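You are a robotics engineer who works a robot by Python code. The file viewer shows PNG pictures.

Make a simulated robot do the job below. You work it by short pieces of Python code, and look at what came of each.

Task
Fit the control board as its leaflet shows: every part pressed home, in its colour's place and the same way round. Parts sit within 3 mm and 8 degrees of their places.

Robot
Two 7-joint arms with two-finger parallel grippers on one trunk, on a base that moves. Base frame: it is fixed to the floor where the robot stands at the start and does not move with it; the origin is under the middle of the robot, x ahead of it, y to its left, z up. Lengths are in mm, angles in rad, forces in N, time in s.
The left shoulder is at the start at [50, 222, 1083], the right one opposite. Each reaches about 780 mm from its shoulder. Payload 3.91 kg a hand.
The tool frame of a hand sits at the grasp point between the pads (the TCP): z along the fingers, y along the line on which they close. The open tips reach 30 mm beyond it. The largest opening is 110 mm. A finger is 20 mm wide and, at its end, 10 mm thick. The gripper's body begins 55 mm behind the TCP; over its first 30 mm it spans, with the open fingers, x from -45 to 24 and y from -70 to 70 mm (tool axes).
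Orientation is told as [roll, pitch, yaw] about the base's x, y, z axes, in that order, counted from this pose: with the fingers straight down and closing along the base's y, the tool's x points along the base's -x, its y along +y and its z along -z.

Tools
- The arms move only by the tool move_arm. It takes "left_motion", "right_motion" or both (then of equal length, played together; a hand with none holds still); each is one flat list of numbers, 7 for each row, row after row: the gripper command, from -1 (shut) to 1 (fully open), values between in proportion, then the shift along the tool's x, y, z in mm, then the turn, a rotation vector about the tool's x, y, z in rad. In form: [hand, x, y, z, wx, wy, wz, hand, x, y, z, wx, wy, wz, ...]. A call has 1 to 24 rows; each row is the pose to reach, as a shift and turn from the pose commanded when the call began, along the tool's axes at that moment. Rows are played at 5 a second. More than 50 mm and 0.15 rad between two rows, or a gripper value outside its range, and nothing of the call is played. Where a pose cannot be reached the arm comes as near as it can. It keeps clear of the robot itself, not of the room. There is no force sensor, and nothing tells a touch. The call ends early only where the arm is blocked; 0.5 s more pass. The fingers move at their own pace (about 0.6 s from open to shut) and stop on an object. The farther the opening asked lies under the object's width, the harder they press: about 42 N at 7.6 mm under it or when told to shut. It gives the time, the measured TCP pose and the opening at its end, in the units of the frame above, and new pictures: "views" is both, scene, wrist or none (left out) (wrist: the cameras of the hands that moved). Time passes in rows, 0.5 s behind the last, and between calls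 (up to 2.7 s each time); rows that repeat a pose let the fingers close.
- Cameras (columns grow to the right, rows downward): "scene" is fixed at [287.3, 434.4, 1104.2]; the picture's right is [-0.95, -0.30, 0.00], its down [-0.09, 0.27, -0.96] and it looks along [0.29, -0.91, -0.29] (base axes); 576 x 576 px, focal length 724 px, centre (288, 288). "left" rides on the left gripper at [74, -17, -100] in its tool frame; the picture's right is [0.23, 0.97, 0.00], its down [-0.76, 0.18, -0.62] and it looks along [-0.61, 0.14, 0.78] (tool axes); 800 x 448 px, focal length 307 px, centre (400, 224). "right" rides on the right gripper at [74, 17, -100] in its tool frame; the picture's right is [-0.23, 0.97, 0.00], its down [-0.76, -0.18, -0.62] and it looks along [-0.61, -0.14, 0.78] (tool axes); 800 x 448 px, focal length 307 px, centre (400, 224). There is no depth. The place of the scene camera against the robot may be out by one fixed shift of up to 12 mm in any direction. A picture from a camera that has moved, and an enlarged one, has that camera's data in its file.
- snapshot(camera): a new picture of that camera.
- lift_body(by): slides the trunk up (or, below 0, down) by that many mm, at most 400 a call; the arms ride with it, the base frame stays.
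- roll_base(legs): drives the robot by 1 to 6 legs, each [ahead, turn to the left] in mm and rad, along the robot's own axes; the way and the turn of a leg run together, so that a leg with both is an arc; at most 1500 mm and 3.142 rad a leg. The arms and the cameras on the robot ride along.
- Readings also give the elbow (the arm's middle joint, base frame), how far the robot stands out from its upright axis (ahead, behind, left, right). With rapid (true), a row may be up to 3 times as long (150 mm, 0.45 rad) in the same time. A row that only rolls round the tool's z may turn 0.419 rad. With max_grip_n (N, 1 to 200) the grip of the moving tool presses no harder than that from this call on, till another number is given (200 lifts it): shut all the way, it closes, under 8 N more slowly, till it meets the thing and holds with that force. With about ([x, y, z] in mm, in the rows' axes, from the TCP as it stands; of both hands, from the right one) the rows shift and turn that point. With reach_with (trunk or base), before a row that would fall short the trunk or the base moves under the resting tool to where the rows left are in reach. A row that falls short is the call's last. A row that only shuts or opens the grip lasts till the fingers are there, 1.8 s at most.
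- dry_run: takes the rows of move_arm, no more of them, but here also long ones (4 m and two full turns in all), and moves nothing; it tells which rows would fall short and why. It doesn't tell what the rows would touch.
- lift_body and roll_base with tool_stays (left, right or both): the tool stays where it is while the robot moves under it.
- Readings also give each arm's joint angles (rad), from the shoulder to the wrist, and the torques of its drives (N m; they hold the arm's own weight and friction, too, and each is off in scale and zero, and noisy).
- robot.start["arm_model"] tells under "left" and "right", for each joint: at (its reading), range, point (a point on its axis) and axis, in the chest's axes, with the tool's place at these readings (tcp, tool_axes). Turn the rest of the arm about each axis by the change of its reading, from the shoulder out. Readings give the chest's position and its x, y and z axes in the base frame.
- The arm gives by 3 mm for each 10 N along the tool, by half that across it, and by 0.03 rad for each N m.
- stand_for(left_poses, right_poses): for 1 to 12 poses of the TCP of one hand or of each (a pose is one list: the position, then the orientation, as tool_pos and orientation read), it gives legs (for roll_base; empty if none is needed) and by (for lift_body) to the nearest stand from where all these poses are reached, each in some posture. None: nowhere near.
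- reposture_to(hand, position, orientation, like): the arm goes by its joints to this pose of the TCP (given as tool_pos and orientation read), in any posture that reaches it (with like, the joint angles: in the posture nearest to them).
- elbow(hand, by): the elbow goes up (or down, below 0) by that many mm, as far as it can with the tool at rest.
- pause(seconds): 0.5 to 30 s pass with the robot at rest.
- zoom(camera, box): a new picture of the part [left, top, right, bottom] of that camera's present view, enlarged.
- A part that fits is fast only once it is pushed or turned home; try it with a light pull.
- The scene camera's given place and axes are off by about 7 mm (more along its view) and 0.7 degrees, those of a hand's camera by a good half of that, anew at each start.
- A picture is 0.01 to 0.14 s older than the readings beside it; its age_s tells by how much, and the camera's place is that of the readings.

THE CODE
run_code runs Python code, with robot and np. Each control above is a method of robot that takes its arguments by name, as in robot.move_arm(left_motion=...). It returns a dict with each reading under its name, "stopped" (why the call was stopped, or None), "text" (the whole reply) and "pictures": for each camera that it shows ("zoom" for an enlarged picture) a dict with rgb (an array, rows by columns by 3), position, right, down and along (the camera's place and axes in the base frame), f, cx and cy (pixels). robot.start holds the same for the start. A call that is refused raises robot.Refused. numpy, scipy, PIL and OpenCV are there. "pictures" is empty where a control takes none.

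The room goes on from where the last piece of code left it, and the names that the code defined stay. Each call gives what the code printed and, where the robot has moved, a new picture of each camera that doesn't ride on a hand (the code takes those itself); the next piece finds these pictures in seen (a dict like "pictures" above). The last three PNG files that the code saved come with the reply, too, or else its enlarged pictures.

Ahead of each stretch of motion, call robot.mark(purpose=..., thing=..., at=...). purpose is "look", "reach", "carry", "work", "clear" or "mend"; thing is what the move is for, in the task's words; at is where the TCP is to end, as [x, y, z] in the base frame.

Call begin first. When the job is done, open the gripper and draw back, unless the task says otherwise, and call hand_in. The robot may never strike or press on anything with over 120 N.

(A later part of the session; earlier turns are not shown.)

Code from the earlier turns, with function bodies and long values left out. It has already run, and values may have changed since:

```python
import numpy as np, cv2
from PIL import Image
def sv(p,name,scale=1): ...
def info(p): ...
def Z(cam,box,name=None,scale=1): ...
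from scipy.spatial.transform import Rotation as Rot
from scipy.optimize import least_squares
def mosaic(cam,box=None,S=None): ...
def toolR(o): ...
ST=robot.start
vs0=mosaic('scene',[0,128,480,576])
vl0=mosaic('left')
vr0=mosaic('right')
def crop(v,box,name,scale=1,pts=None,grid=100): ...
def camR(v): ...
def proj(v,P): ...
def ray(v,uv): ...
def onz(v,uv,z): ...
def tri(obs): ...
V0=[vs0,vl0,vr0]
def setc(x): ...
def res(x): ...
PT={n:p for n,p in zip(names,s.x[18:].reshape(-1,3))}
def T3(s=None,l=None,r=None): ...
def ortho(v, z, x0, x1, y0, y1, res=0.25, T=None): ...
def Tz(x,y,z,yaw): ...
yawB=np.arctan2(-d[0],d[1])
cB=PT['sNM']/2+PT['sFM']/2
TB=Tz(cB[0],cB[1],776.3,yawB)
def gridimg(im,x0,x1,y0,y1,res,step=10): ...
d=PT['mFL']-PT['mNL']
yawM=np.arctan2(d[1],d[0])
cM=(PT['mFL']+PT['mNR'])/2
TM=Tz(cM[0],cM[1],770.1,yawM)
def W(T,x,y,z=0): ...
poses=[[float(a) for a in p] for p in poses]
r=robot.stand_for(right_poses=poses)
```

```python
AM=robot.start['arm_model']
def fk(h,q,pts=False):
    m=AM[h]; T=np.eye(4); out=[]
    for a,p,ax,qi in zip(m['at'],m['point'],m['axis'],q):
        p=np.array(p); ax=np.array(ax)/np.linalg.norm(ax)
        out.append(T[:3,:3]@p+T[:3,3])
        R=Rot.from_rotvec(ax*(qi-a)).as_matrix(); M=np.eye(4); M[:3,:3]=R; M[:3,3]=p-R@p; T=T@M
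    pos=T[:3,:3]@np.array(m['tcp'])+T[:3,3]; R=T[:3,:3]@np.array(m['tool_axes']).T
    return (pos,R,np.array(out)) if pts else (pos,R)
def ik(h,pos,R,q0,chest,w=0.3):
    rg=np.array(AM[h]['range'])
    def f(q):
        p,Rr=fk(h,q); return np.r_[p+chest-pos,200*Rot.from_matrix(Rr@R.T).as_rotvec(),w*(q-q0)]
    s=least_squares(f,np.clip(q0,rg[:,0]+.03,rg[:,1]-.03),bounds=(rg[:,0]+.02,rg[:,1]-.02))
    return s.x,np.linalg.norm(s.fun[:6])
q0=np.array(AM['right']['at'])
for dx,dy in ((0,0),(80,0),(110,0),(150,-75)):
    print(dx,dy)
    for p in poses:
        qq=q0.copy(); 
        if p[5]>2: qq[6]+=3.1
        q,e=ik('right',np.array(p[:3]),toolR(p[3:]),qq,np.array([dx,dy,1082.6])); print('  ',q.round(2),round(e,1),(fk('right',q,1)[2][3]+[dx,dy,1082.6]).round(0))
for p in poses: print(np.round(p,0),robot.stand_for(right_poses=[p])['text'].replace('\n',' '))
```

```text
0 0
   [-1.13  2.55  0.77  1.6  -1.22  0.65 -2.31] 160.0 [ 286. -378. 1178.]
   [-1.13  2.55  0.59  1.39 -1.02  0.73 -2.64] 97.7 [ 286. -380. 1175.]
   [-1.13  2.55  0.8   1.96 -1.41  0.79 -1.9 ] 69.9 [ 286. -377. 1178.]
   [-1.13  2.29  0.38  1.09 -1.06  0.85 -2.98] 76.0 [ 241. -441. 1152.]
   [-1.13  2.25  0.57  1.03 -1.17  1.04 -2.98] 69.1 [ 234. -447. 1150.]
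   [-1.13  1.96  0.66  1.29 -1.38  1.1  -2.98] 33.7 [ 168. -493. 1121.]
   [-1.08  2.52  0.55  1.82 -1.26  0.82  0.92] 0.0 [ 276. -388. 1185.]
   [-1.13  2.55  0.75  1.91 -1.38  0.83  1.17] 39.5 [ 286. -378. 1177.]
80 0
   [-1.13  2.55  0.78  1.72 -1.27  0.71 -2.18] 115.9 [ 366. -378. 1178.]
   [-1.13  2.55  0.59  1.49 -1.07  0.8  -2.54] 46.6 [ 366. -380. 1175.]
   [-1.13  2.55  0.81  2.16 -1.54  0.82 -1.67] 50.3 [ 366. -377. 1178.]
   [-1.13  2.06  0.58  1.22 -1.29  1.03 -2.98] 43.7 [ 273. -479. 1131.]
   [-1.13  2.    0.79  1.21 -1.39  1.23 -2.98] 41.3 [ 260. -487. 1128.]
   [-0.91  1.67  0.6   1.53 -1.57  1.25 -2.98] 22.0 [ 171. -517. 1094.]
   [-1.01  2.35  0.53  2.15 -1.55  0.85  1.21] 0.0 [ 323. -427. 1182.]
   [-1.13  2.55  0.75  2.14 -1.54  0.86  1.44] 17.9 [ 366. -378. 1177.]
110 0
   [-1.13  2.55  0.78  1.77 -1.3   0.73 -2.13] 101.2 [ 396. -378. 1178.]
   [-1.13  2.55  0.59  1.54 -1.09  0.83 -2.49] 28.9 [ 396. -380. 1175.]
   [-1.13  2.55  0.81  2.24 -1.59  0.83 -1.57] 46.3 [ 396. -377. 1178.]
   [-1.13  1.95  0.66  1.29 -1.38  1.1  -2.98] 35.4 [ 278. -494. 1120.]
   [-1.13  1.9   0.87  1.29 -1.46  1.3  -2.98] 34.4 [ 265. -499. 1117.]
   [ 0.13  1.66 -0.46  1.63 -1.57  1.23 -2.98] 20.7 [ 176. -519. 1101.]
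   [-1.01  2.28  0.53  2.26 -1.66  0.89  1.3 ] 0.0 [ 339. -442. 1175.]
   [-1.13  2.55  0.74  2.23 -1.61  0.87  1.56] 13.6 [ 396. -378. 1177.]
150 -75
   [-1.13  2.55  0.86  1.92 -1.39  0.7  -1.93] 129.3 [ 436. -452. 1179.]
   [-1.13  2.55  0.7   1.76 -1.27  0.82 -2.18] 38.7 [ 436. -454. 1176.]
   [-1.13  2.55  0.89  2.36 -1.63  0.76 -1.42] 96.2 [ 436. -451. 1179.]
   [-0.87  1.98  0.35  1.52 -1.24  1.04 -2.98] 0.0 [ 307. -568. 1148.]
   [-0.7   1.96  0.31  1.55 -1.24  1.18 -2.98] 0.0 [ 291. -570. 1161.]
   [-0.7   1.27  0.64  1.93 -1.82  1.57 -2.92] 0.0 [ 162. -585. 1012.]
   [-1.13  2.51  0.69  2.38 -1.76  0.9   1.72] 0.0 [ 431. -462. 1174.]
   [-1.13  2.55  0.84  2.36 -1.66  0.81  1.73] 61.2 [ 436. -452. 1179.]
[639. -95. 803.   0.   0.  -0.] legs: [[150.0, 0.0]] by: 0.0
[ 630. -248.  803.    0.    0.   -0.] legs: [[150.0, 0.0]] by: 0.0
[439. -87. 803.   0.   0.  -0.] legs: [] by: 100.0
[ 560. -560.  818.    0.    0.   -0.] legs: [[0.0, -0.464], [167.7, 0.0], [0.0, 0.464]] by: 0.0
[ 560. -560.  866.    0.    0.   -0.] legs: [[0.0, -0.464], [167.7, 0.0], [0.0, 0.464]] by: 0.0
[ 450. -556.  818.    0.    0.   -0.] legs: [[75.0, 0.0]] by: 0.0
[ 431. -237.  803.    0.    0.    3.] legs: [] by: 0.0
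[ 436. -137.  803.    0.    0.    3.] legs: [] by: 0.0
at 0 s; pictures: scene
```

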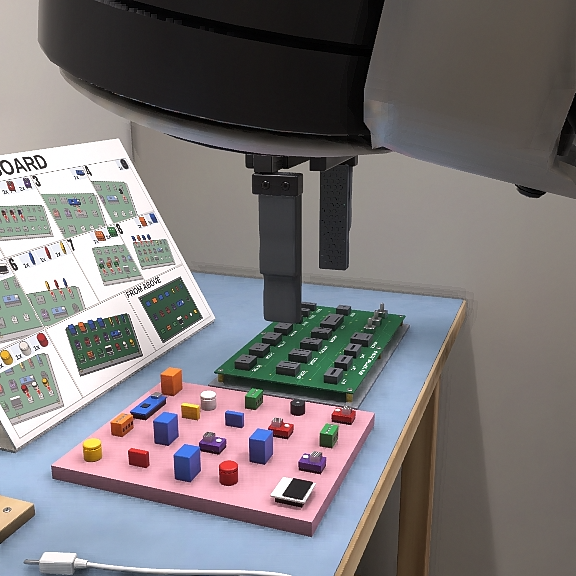

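```python
rng=np.random.default_rng(0)
rgR=np.array(AM['right']['range'])
def ikm(h,pos,R,q0,chest):
    rg=np.array(AM[h]['range']); mid=rg.mean(1); half=(rg[:,1]-rg[:,0])/2
    def f(q):
        p,Rr=fk(h,q); return np.r_[p+chest-pos,200*Rot.from_matrix(Rr@R.T).as_rotvec(),1.0*((q-mid)/half)**3]
    s=least_squares(f,np.clip(q0,rg[:,0]+.03,rg[:,1]-.03),bounds=(rg[:,0]+.02,rg[:,1]-.02),max_nfev=60)
    return s.x,np.linalg.norm(s.fun[:6])
ch=np.array([100,0,1082.6]); sols=[]
for k in range(14):
    q,e=ikm('right',np.array([520,-320,820.]),toolR([0,0,3.088]),rng.uniform(rgR[:,0],rgR[:,1]),ch)
    if e<1: print(q.round(2),(fk('right',q,1)[2][3]+ch).round(0))
```

```text
[ 1.39  1.15 -1.59  1.83 -1.69  1.42  0.74] [ 288. -485. 1057.]
[-0.95  2.28  0.45  1.83 -1.28  0.9   0.69] [ 325. -442. 1184.]
[ 2.06 -0.34  2.46  1.83 -1.96 -0.82  2.08] [ 409. -135. 1202.]
[ 2.1  -0.28  2.53  1.83  1.1   0.75 -1.02] [ 408. -150. 1214.]
[ 0.89  1.08 -0.95  1.83  1.28 -1.65 -2.45] [ 278. -477.  994.]
[ 2.1  -0.28  2.53  1.83  1.1   0.75 -1.02] [ 408. -150. 1214.]
[ 1.39  1.15 -1.59  1.83 -1.69  1.42  0.74] [ 288. -485. 1057.]
[ 0.95  1.1  -1.04  1.83 -1.84  1.61  0.7 ] [ 279. -479. 1003.]
at 0 s; pictures: none, as the robot has not moved
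```

```python
qA=np.array([1.39,1.15,-1.59,1.83,-1.69,1.42,0.74])
Y1=np.pi+yawB; Y0=yawB
test=[(W(TM,100,78,33),Y1),(W(TM,100,78,80),Y1),(W(TM,100,-75,33),Y1),(W(TM,-100,75,33),Y1),(W(TB,56,-119,35),Y1),(W(TB,56,-119,90),Y1),(W(TB,-54,-121,42),Y1),(W(TB,-54,115,35),Y1),(W(TM,-100,-75,33),Y0),(W(TM,-100,25,33),Y0)]
for dx,dy,dz in ((75,0,0),(100,0,0),(130,0,0),(100,0,-60)):
    ch=np.array([dx,dy,1082.6+dz]); print(ch)
    for p,y in test:
        qq=qA.copy()
        if y==Y0: qq[6]-=3.14
        q,e=ikm('right',p,toolR([0,0,y]),qq,ch); print('  ',q.round(2),round(e,1),(fk('right',q,1)[2][3]+ch).round(0))
for p,y in test: print(np.round(p,0),robot.stand_for(right_poses=[[float(a) for a in p]+[0,0,float(y)]])['text'].replace('\n',' '))
print(robot.stand_for(right_poses=[[float(a) for a in p]+[0,0,float(y)] for p,y in test])['text'])
```

```text
[  75.     0.  1082.6]
   [ 1.46  0.23 -1.7   0.97 -1.57  1.38  0.8 ] 0.0 [ 417. -272. 1047.]
   [ 1.57  0.25 -1.73  1.02 -1.49  1.43  0.81] 0.0 [ 418. -278. 1078.]
   [ 1.45  0.61 -1.67  1.15 -1.59  1.37  0.6 ] 0.0 [ 378. -377. 1050.]
   [ 1.49  0.56 -1.8   1.99 -1.74  1.36  1.51] 0.0 [ 386. -364. 1058.]
   [ 1.37  1.04 -1.53  0.78 -1.55  1.4  -0.21] 0.0 [ 290. -468. 1049.]
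   [ 1.53  1.07 -1.61  0.84 -1.54  1.5  -0.18] 0.0 [ 285. -474. 1075.]
   [ 1.02  1.47 -1.21  1.41 -1.59  1.38 -0.02] 0.0 [ 169. -517. 1064.]
   [ 1.3   1.23 -1.53  1.96 -1.74  1.41  0.79] 0.0 [ 238. -496. 1052.]
   [ 1.36  1.08 -1.66  2.13 -1.8   1.39 -2.02] 0.0 [ 278. -476. 1048.]
   [ 1.47  0.74 -1.78  2.07 -1.77  1.37 -1.73] 0.0 [ 357. -408. 1055.]
[ 100.     0.  1082.6]
   [ 1.47  0.31 -1.72  1.15 -1.59  1.37  0.91] 0.0 [ 438. -294. 1051.]
   [ 1.58  0.33 -1.75  1.2  -1.5   1.42  0.92] 0.0 [ 438. -299. 1083.]
   [ 1.45  0.69 -1.68  1.31 -1.61  1.37  0.68] 0.0 [ 390. -397. 1052.]
   [ 1.49  0.57 -1.81  2.08 -1.77  1.36  1.59] 0.0 [ 409. -367. 1057.]
   [ 1.34  1.15 -1.51  0.97 -1.56  1.39 -0.14] 0.0 [ 285. -486. 1052.]
   [ 1.51  1.19 -1.58  1.01 -1.56  1.51 -0.12] 0.0 [ 280. -491. 1075.]
   [ 0.58  1.56 -0.81  1.5  -1.56  1.34 -0.01] 0.0 [ 171. -520. 1075.]
   [ 1.23  1.3  -1.47  2.05 -1.76  1.41  0.82] 0.0 [ 244. -503. 1051.]
   [ 1.32  1.13 -1.64  2.23 -1.84  1.41 -1.97] 0.0 [ 289. -483. 1046.]
   [ 1.46  0.76 -1.78  2.16 -1.8   1.38 -1.66] 0.0 [ 377. -413. 1053.]
[ 130.     0.  1082.6]
   [ 1.48  0.38 -1.74  1.34 -1.61  1.36  1.02] 0.0 [ 462. -315. 1054.]
   [ 1.6   0.4  -1.76  1.38 -1.51  1.4   1.03] 0.0 [ 462. -319. 1087.]
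   [ 1.45  0.78 -1.68  1.48 -1.64  1.37  0.77] 0.0 [ 404. -417. 1052.]
   [ 1.48  0.58 -1.82  2.19 -1.81  1.37  1.69] 0.0 [ 438. -369. 1055.]
   [ 1.28  1.27 -1.45  1.14 -1.58  1.39 -0.09] 0.0 [ 282. -501. 1054.]
   [ 1.47  1.31 -1.52  1.18 -1.58  1.51 -0.07] 0.0 [ 277. -504. 1073.]
   [ 0.48  1.7  -0.85  1.6  -1.46  1.21 -0.01] 0.0 [ 181. -519. 1109.]
   [ 1.12  1.38 -1.39  2.17 -1.79  1.41  0.85] 0.0 [ 251. -510. 1053.]
   [ 1.26  1.19 -1.61  2.34 -1.88  1.42 -1.92] 0.0 [ 303. -491. 1043.]
   [ 1.45  0.78 -1.8   2.27 -1.84  1.39 -1.57] 0.0 [ 403. -418. 1050.]
[ 100.     0.  1022.6]
   [ 1.61  0.33 -1.75  1.2  -1.47  1.43  0.92] 0.0 [ 438. -299. 1032.]
   [ 1.73  0.33 -1.78  1.21 -1.38  1.48  0.91] 0.0 [ 435. -299. 1063.]
   [ 1.61  0.71 -1.73  1.35 -1.52  1.45  0.69] 0.0 [ 388. -402. 1028.]
   [ 1.69  0.58 -1.8   2.13 -1.57  1.38  1.59] 0.0 [ 408. -369. 1049.]
   [ 1.53  1.19 -1.59  1.01 -1.55  1.52 -0.12] 0.0 [ 280. -491. 1017.]
   [ 1.72  1.18 -1.67  1.01 -1.54  1.63 -0.12] 0.0 [ 280. -490. 1039.]
   [ 0.38  1.62 -0.47  1.54 -1.52  1.48 -0.  ] 0.0 [ 164. -520. 1035.]
   [ 1.47  1.33 -1.54  2.09 -1.62  1.53  0.82] 0.0 [ 241. -506. 1014.]
   [ 1.55  1.16 -1.67  2.27 -1.65  1.49 -1.97] 0.0 [ 288. -487. 1018.]
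   [ 1.66  0.77 -1.78  2.21 -1.61  1.41 -1.66] 0.0 [ 376. -416. 1039.]
[639. -95. 803.] legs: [[150.0, 0.0]] by: 0.0
[639. -95. 850.] legs: [[150.0, 0.0]] by: 0.0
[ 630. -248.  803.] legs: [[150.0, 0.0]] by: 0.0
[439. -87. 803.] legs: [] by: 100.0
[ 560. -560.  811.] legs: [[0.0, -0.464], [167.7, 0.0], [0.0, 0.464]] by: 0.0
[ 560. -560.  866.] legs: [[0.0, -0.464], [167.7, 0.0], [0.0, 0.464]] by: 0.0
[ 450. -556.  818.] legs: [[75.0, 0.0]] by: 0.0
[ 462. -321.  811.] legs: [] by: 0.0
[ 431. -237.  803.] legs: [] by: 0.0
[ 436. -137.  803.] legs: [] by: 0.0
legs: [[0.0, -0.464], [167.7, 0.0], [0.0, 0.464]]
by: 0.0
at 0 s; pictures: scene
```

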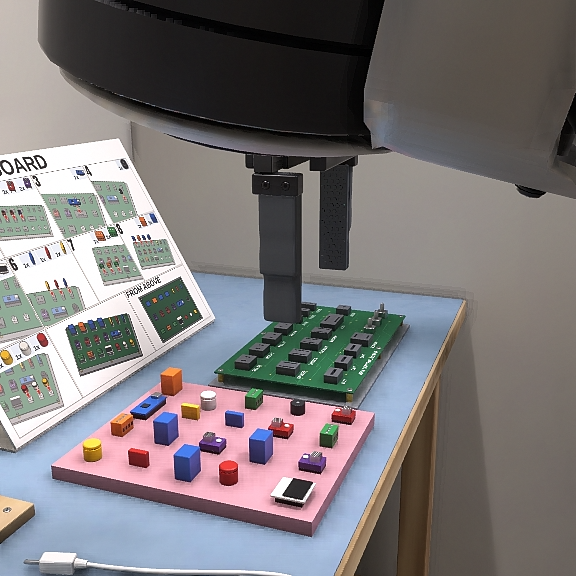

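```python
BR=np.array([694,-521.5,762.]); BL=onz(vs0,np.array([99.,(260+840/979*220-96)*6]),762)
e=(BL-BR)/np.linalg.norm(BL-BR); c,d=ray(vs0,np.array([505/979*230*6,(130+37/979*230-96)*6]))
TRc=c+d*((BR-c)@e)/(d@e); TLc=TRc+BL-BR; print(BL,TRc,TLc)
MOUNT={'left':(np.array([74.,-17,-100]),None),'right':(np.array([74.,17,-100]),None)}
def predview(v0,tp,tR):
    v=dict(v0); dR=tR@v0['tR'].T; v['C']=tp+dR@(v0['C']-v0['tp']); v['Rc']=v0['Rc']@dR.T; return v
im=cv2.resize(vl0['rgb'],None,fx=0.4,fy=0.4).copy()
for k,(tp,o) in enumerate([([430,60,1180],[0,-0.5,-0.45]),([450,70,1190],[0,-0.55,-0.6])]):
    v=predview(vl0,np.array(tp,float),toolR(o))
    uv=proj(v,np.array([BR,BL,TLc,TRc]))*0.4
    cv2.polylines(im,[uv.astype(np.int32)],True,[(255,0,0),(0,255,255)][k],2)
    q,e_=ik('left',np.array(tp,float),toolR(o),np.array(AM['left']['at']),np.array([0,0,1082.6]),w=1); print(q.round(2),e_,(fk('left',q,1)[2]+[0,0,1082.6]).round(0)[[3,5]])
Image.fromarray(im).save('a.png')
```

```text
[726.86216463 -99.94662049 762.        ] [ 843.90223259 -533.18561821 1022.56049701] [ 876.76439722 -111.6322387  1022.56049701]
[ 2.02  0.49 -1.21  1.7  -1.46  1.73 -2.31] 0.0037266961526356986 [[ 292.  346. 1206.]
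 [ 348.  100. 1347.]]
[ 1.98  0.53 -1.17  1.65 -1.46  1.67 -2.54] 0.005245543613538811 [[ 291.  357. 1196.]
 [ 368.  126. 1352.]]
at 0 s; pictures: a.png
```

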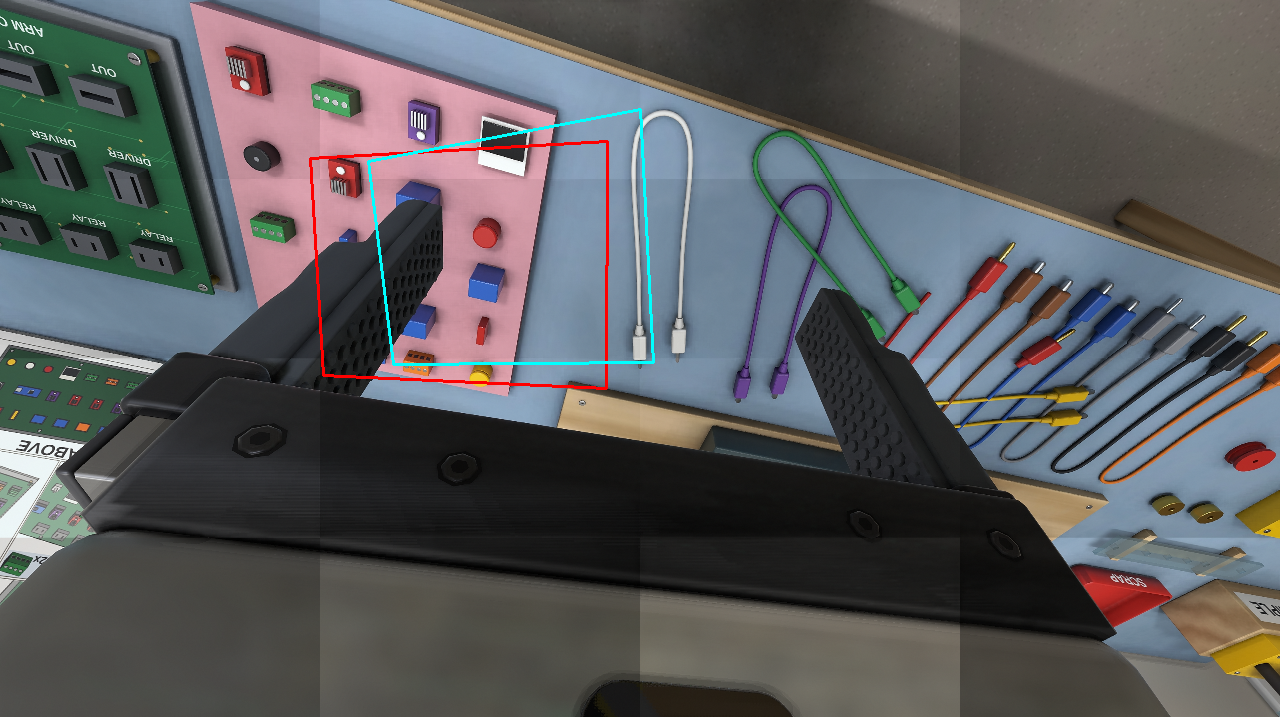

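```python
from scipy.spatial.transform import Slerp
CMD={h:[np.array(ST[h+'_tool_pos'],float),toolR(ST[h+'_orientation'])] for h in ('left','right')}
LAST=ST; LOG=[]
def rows_of(h,path):
    p0,R0=CMD[h]; out=[]
    for p,R,g in path:
        out+= [float(g)]+[float(a) for a in R0.T@(p-p0)]+[float(a) for a in Rot.from_matrix(R0.T@R).as_rotvec()]
    return out
def show(r,h):
    p=np.array(r[h+'_tool_pos']); R=toolR(r[h+'_orientation'])
    print('t',r['time_s'],'stop',r['stopped'],'pos',p,'err',(p-CMD[h][0]).round(1),'rot err',Rot.from_matrix(R@CMD[h][1].T).as_rotvec().round(3),'w',r[h+'_width'])
    print('   q',np.round(r[h+'_joint angles'],2),'tq',r[h+'_joint torques'],'chest',r['chest position'])
def play(h,path,quiet=False,**kw):
    global LAST
    r=robot.move_arm(**{h+'_motion':rows_of(h,path)},**kw); LAST=r
    CMD[h]=[np.array(path[-1][0],float),path[-1][1]]
    LOG.append((h,CMD[h][0].copy(),CMD[h][1].copy(),{k:v for k,v in r.items() if k!='pictures'}))
    if not quiet or r['stopped']: show(r,h)
    if r['stopped']: print(r['text'])
    return r
def line(p0,R0,p1,R1,g,n,ease=True):
    sl=Slerp([0,1],Rot.from_matrix([R0,R1])); out=[]
    for i in range(1,n+1):
        s=i/n
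        if ease: s=0.5*s+0.5*(3*s*s-2*s**3)
        out.append((p0+(np.asarray(p1,float)-p0)*s,sl(s).as_matrix(),g))
    return out
tp=np.array([435,40,1180.]); tR=toolR([0,-0.55,-0.42])
path=line(*CMD['left'],tp,tR,1,7)
print(robot.dry_run(left_motion=rows_of('left',path))['text'])
robot.mark(purpose='clear',thing='left hand, off the parts mat and facing the leaflet',at=tp.tolist())
r=play('left',path); print(r['text'])
def grab(cam,box=None,S=None):
    v=mosaic(cam,box,S)
    if cam!='scene':
        v['tp']=np.array(LAST[cam+'_tool_pos']); v['tR']=toolR(LAST[cam+'_orientation']); v['w']=LAST[cam+'_width']; v['cp']=CMD[cam][0].copy(); v['cR']=CMD[cam][1].copy(); v['q']=np.array(LAST[cam+'_joint angles'])
    return v
vl1=grab('left',[100,0,500,298],6); print(vl1['tR'].T@(vl1['position']-vl1['tp']))
Image.fromarray(vl1['rgb'][::-1,::-1][200:1500,0:1500]).save('a.png')
```

```text
every row is in reach
t 1.9 stop None pos [ 435.6   40.6 1178.6] err [ 0.6  0.6 -1.4] rot err [-0.002  0.001 -0.002] w 110.1
   q [ 2.01  0.44 -1.21  1.7  -1.52  1.7  -2.25] tq [10.79, 0.41, 4.46, -1.71, -0.44, -0.36, -0.02] chest [0.4, -0.8, 1082.6]
time_s: 1.9
left_tool_pos: [435.6, 40.6, 1178.6]
left_orientation: [-0.002, -0.55, -0.421]
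left_width: 110.1
left_joint angles: [2.011, 0.442, -1.213, 1.702, -1.522, 1.696, -2.248]
left_joint torques: [10.79, 0.41, 4.46, -1.71, -0.44, -0.36, -0.02]
left_elbow: [299.2, 332.9, 1206.4]
right_tool_pos: [333.1, -325.0, 1067.9]
right_orientation: [-0.001, -0.001, -0.001]
right_width: 110.0
right_joint angles: [-0.134, 2.086, 0.478, 2.009, -0.976, 1.616, -2.529]
right_joint torques: [6.08, 7.98, 5.59, -2.94, -0.03, 0.03, -0.06]
right_elbow: [86.8, -477.4, 1233.6]
left joints allow a turn about the tool's z of: [0.698, -5.236]
trunk travel left (down, up): [-325.0, 157.0]
robot x, y, heading: [-5.4, 1.0, 0.0]
stands out: [483.0, 293.0, 399.0, 551.0]
chest position: [0.4, -0.8, 1082.6]
chest axes: [[1.0, 0.0, 0.0], [0.0, 1.0, -0.0001], [0.0, 0.0001, 1.0]]
[ 74.57690978 -18.00434153 -99.5277761 ]
at 2 s; pictures: scene, a.png
```

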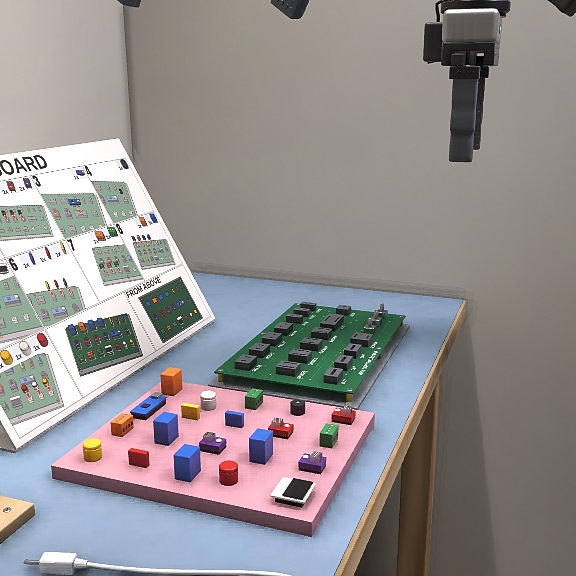

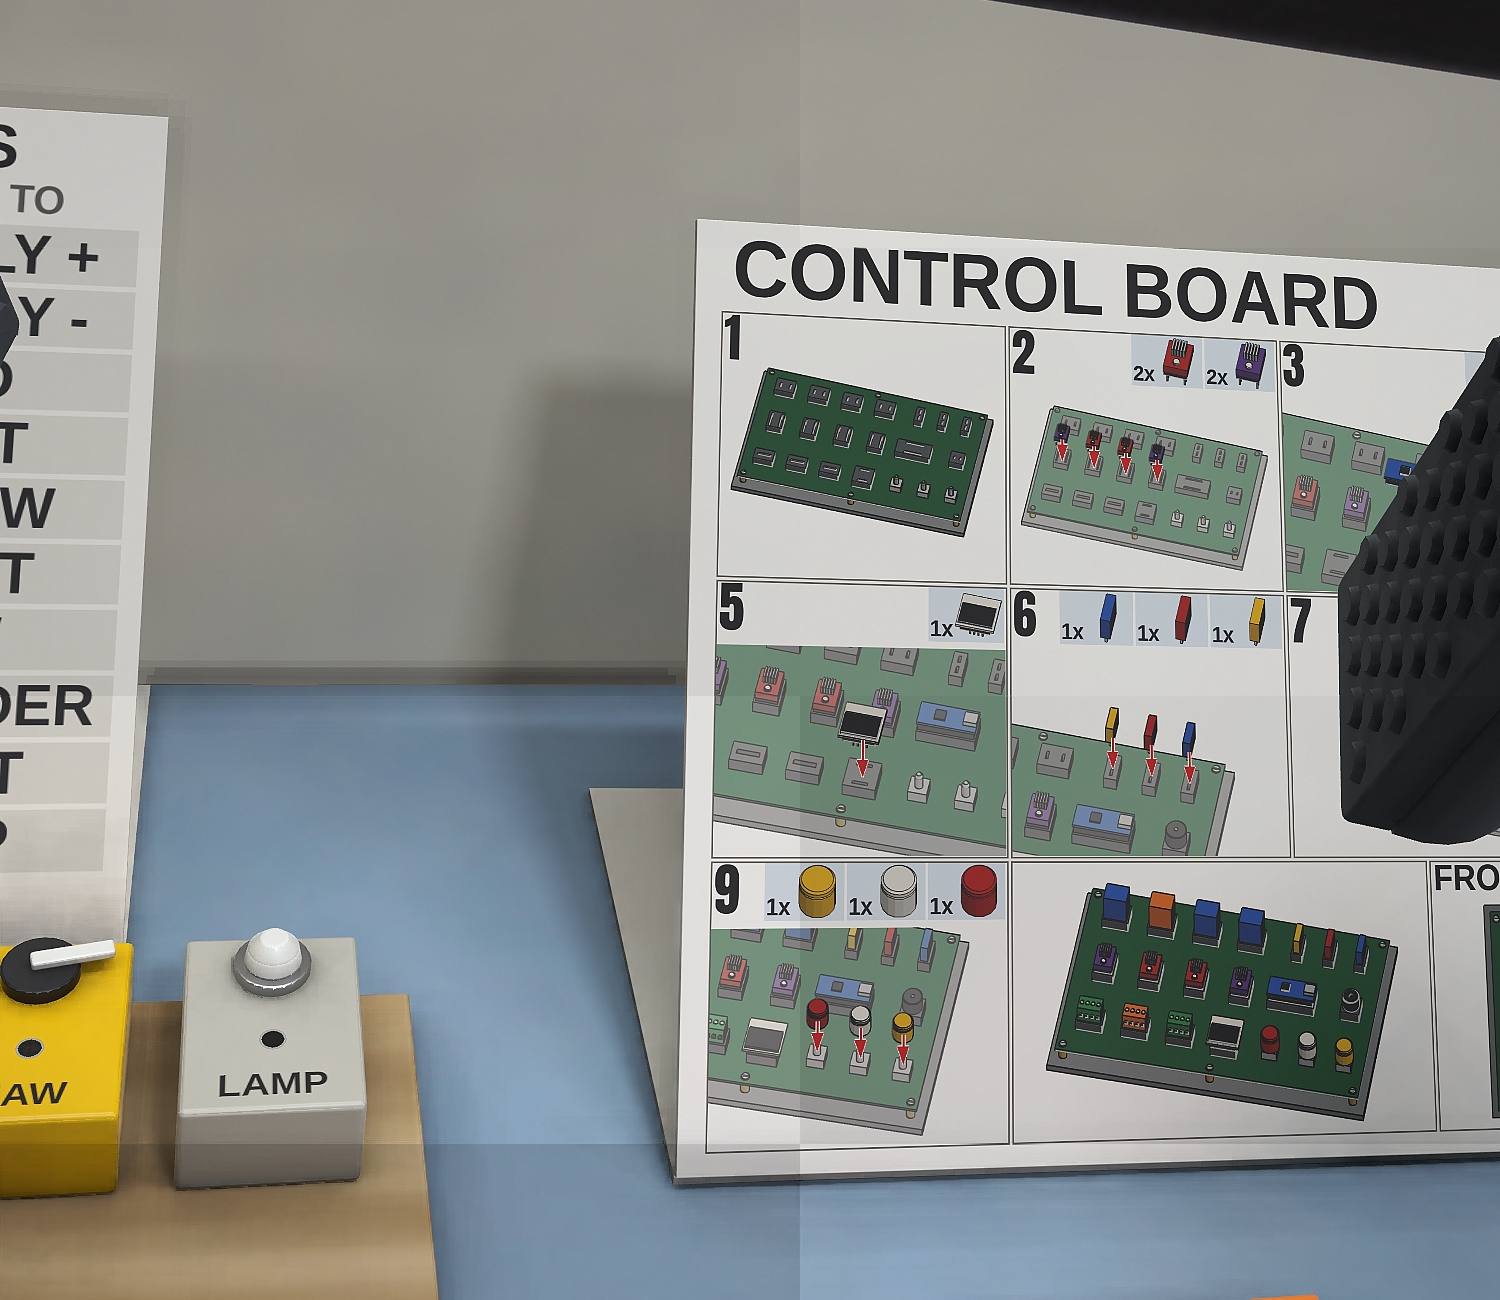

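```python
SC={'C':vs0['C'].copy(),'Rc':vs0['Rc'].copy()}
def grabS(box=None):
    v=mosaic('scene',box,6); v.update(SC); return v
vs1=grabS()
crop(vs1,[2400,0,3200,1050],'a.png',1)
crop(vl0,[1800,600,2600,1300],'b.png',1.3)
crop(vs0,[1450,250,2200,1420],'c.png',1)
print(proj(vs1,[[333.1,-325+55,1037.9],[333.1,-325-55,1037.9]]))
```

```text
[[2751.4567065   952.77029117]
 [2803.39876344  884.59222991]]
at 2 s; pictures: a.png, b.png, c.png
```

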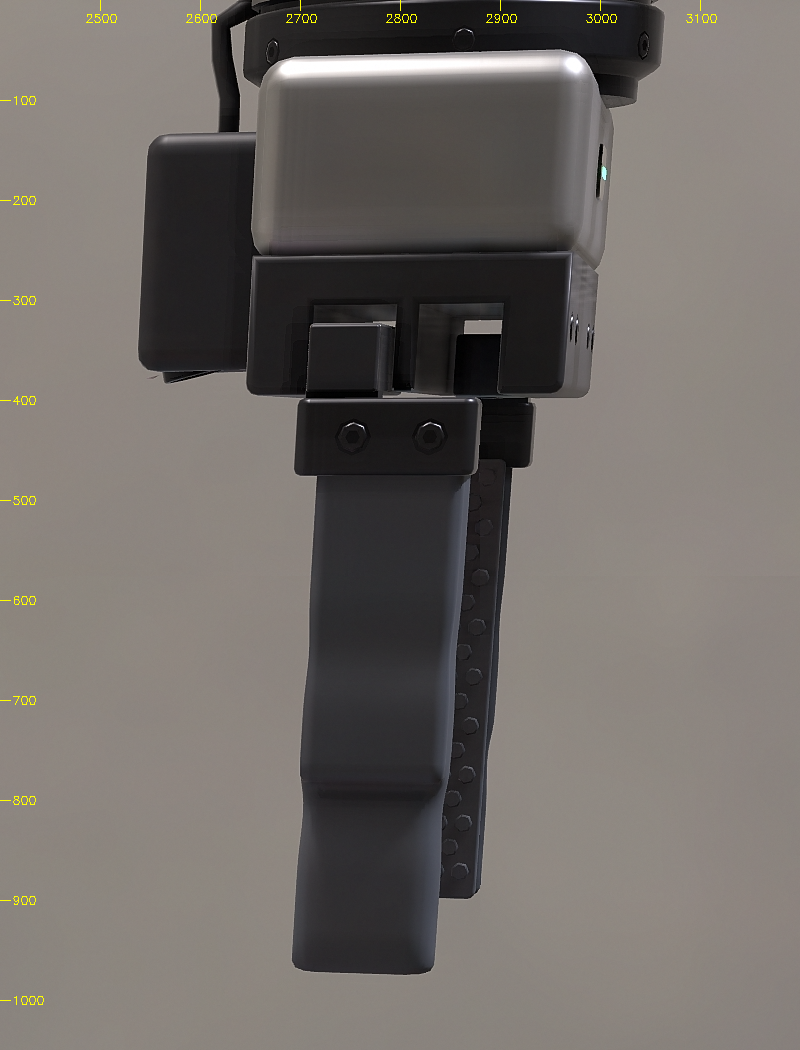

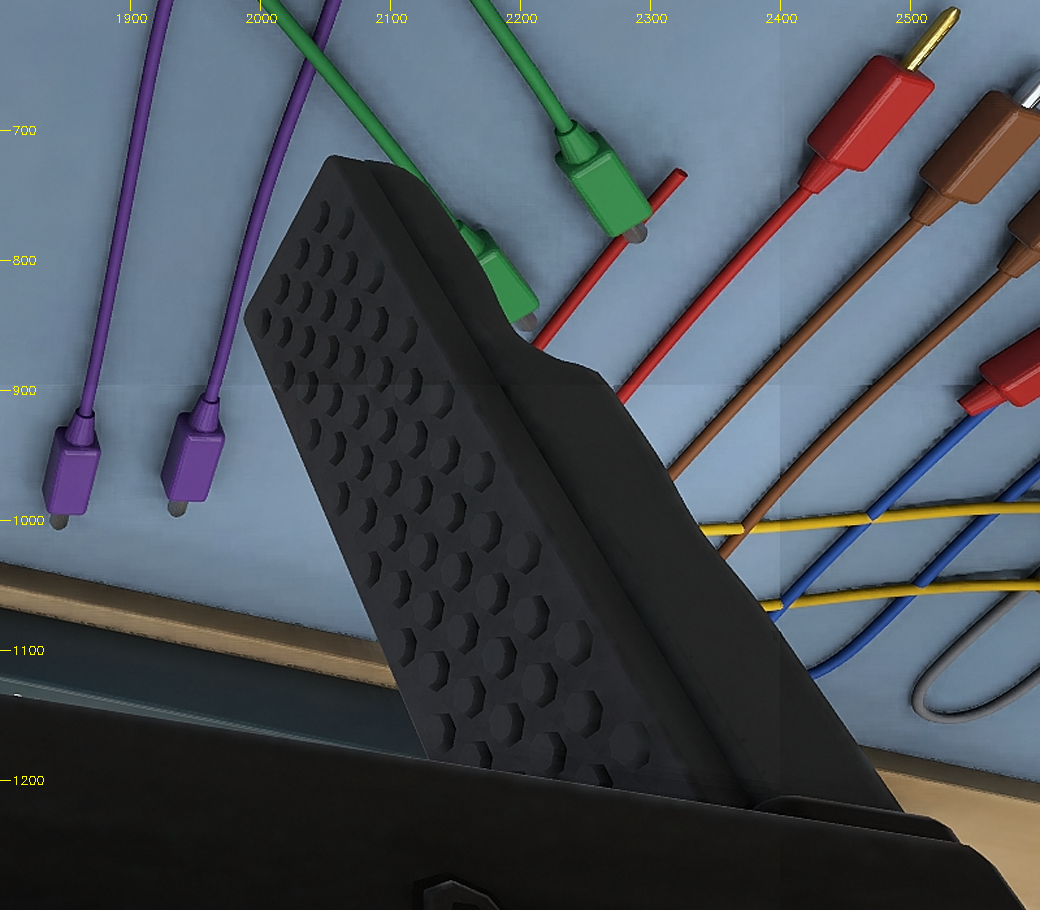

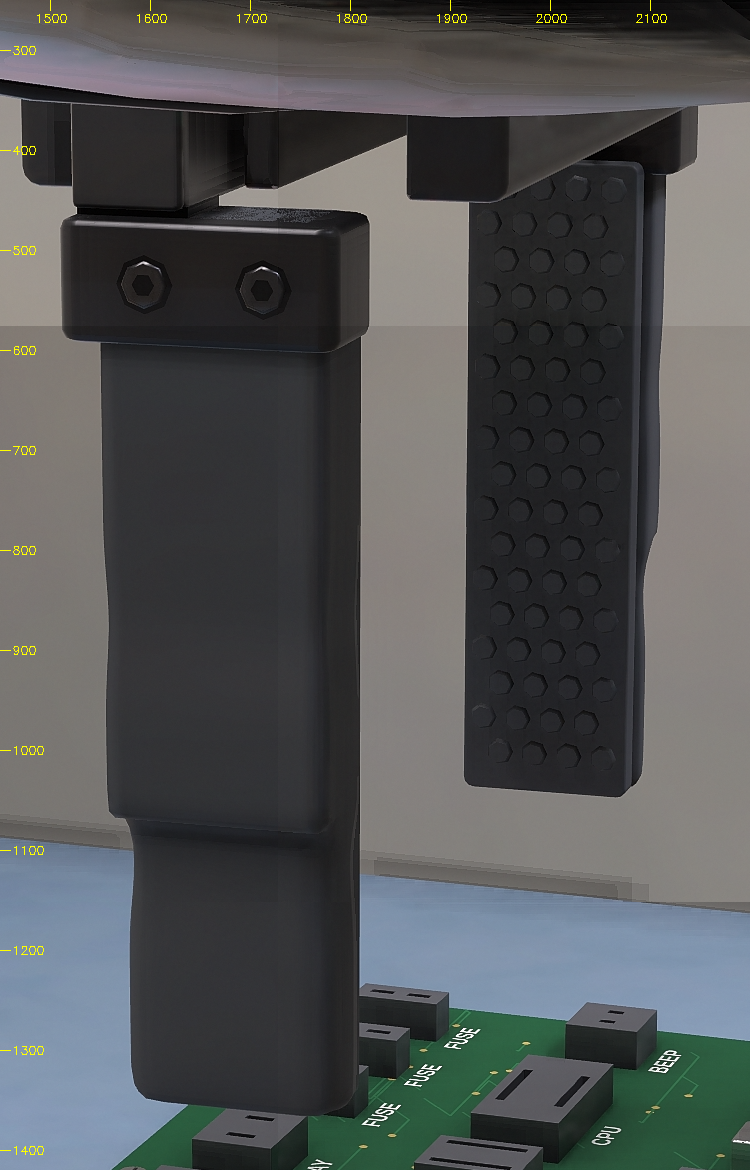

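```python
vr0b=dict(vr0)
robot.mark(purpose='reach',thing='control board and its parts',at=[428.,-325.,1068.])
r=robot.roll_base(legs=[[95,0]]); LAST=r; print(r['text'])
ch=np.array(r['chest position'])
Y0=-0.054; Y1=-np.pi-0.054
ph=W(TM,-100,25,130); 
qq=qA.copy(); qq[6]-=3.14
q1,e=ikm('right',ph,toolR([0,0,Y0]),qq,ch); print(ph,q1.round(2),e)
qc=np.array(r['right_joint angles'])
for s in np.linspace(0,1,9):
    p,R,P=fk('right',qc+(q1-qc)*s,1); print((p+ch).round(0),R[:,2].round(2),(P[3]+ch).round(0))
```

```text
time_s: 3.3
left_tool_pos: [528.5, 38.9, 1178.2]
left_orientation: [0.0, -0.548, -0.425]
left_width: 110.1
left_joint angles: [2.011, 0.44, -1.213, 1.702, -1.522, 1.696, -2.244]
left_joint torques: [11.17, 0.52, 4.36, -1.92, -0.4, -0.32, -0.03]
left_elbow: [392.1, 332.0, 1207.1]
right_tool_pos: [426.3, -324.6, 1068.6]
right_orientation: [-0.001, -0.001, 0.001]
right_width: 110.0
right_joint angles: [-0.134, 2.086, 0.478, 2.009, -0.976, 1.616, -2.529]
right_joint torques: [6.16, 7.44, 5.61, -2.82, -0.03, 0.01, -0.07]
right_elbow: [180.8, -474.9, 1233.5]
trunk travel left (down, up): [-325.0, 157.0]
robot x, y, heading: [94.5, -3.4, 0.001]
stands out: [483.0, 293.0, 398.0, 551.0]
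chest position: [92.9, 0.0, 1082.7]
chest axes: [[1.0, 0.0, -0.0004], [0.0, 1.0, 0.0], [0.0004, 0.0, 1.0]]
[ 435.95434345 -137.19272933  900.1       ] [ 1.78  0.77 -1.77  2.18 -1.48  1.44 -1.69] 0.002661994610955861
[ 426. -325. 1068.] [-0. -0. -1.] [ 181. -477. 1234.]
[ 416. -358. 1040.] [ 0.03  0.11 -0.99] [ 151. -500. 1190.]
[ 415. -361. 1003.] [ 0.05  0.23 -0.97] [ 144. -515. 1140.]
[ 423. -336.  968.] [ 0.03  0.34 -0.94] [ 159. -520. 1092.]
[ 434. -290.  942.] [-0.    0.41 -0.91] [ 194. -515. 1057.]
[ 441. -234.  927.] [-0.05  0.41 -0.91] [ 241. -501. 1042.]
[ 442. -183.  918.] [-0.09  0.34 -0.94] [ 292. -479. 1049.]
[ 437. -147.  909.] [-0.07  0.2  -0.98] [ 336. -449. 1079.]
[ 436. -137.  900.] [-0.  0. -1.] [ 366. -415. 1126.]
at 3 s; pictures: scene
```

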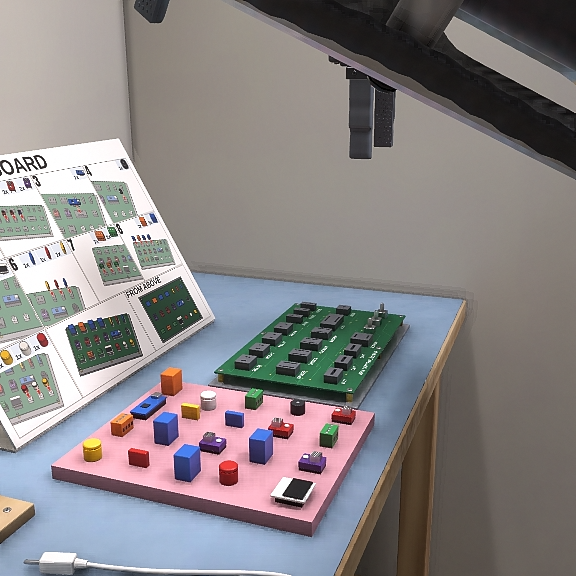

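```python
CMD['right']=[np.array(LAST['right_tool_pos']),toolR(LAST['right_orientation'])]
vr1=grab('right',[100,0,700,336]); vs2=grabS([300,60,492,252])
ph=W(TM,-100,25,110)
qlike=[1.55,0.76,-1.78,2.16,-1.7,1.39,-1.68]
robot.mark(purpose='reach',thing='purple driver',at=ph.tolist())
r=robot.reposture_to(hand='right',position=ph.tolist(),orientation=[0,0,Y0],like=qlike); LAST=r
CMD['right']=[ph.copy(),toolR([0,0,Y0])]; show(r,'right'); print(r['text'])
vr2=grab('right',[0,0,800,336]); vs3=grabS([170,230,362,422])
sv(vr2,'a.png',0.45); sv(vr1,'b.png',0.5); sv(vs3,'c.png',0.8)
```

```text
t 7.4 stop None pos [ 436.1 -137.4  881.8] err [ 0.1 -0.2  1.7] rot err [ 0.001 -0.001  0.002] w 110.0
   q [ 1.6   0.78 -1.67  2.19 -1.6   1.49 -1.68] tq [10.77, 0.15, 6.47, 0.11, 0.06, 0.03, -0.09] chest [94.4, -0.7, 1086.6]
time_s: 7.4
left_tool_pos: [528.8, 39.0, 1178.0]
left_orientation: [-0.001, -0.549, -0.423]
left_width: 110.1
left_joint angles: [2.007, 0.445, -1.222, 1.714, -1.524, 1.688, -2.241]
left_joint torques: [11.44, 0.5, 4.46, -2.18, -0.33, -0.26, -0.04]
left_elbow: [391.6, 333.3, 1209.6]
right_tool_pos: [436.1, -137.4, 881.8]
right_orientation: [0.001, -0.001, -0.052]
right_width: 110.0
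right_joint angles: [1.604, 0.782, -1.669, 2.189, -1.597, 1.494, -1.681]
right_joint torques: [10.77, 0.15, 6.47, 0.11, 0.06, 0.03, -0.09]
right_elbow: [368.8, -420.9, 1094.0]
trunk travel left (down, up): [-325.0, 157.0]
robot x, y, heading: [95.0, -3.4, 0.001]
stands out: [483.0, 293.0, 400.0, 479.0]
chest position: [94.4, -0.7, 1086.6]
chest axes: [[1.0, 0.0, -0.0001], [0.0, 1.0, 0.0], [0.0001, 0.0, 1.0]]
at 7 s; pictures: scene, a.png, b.png, c.png
```

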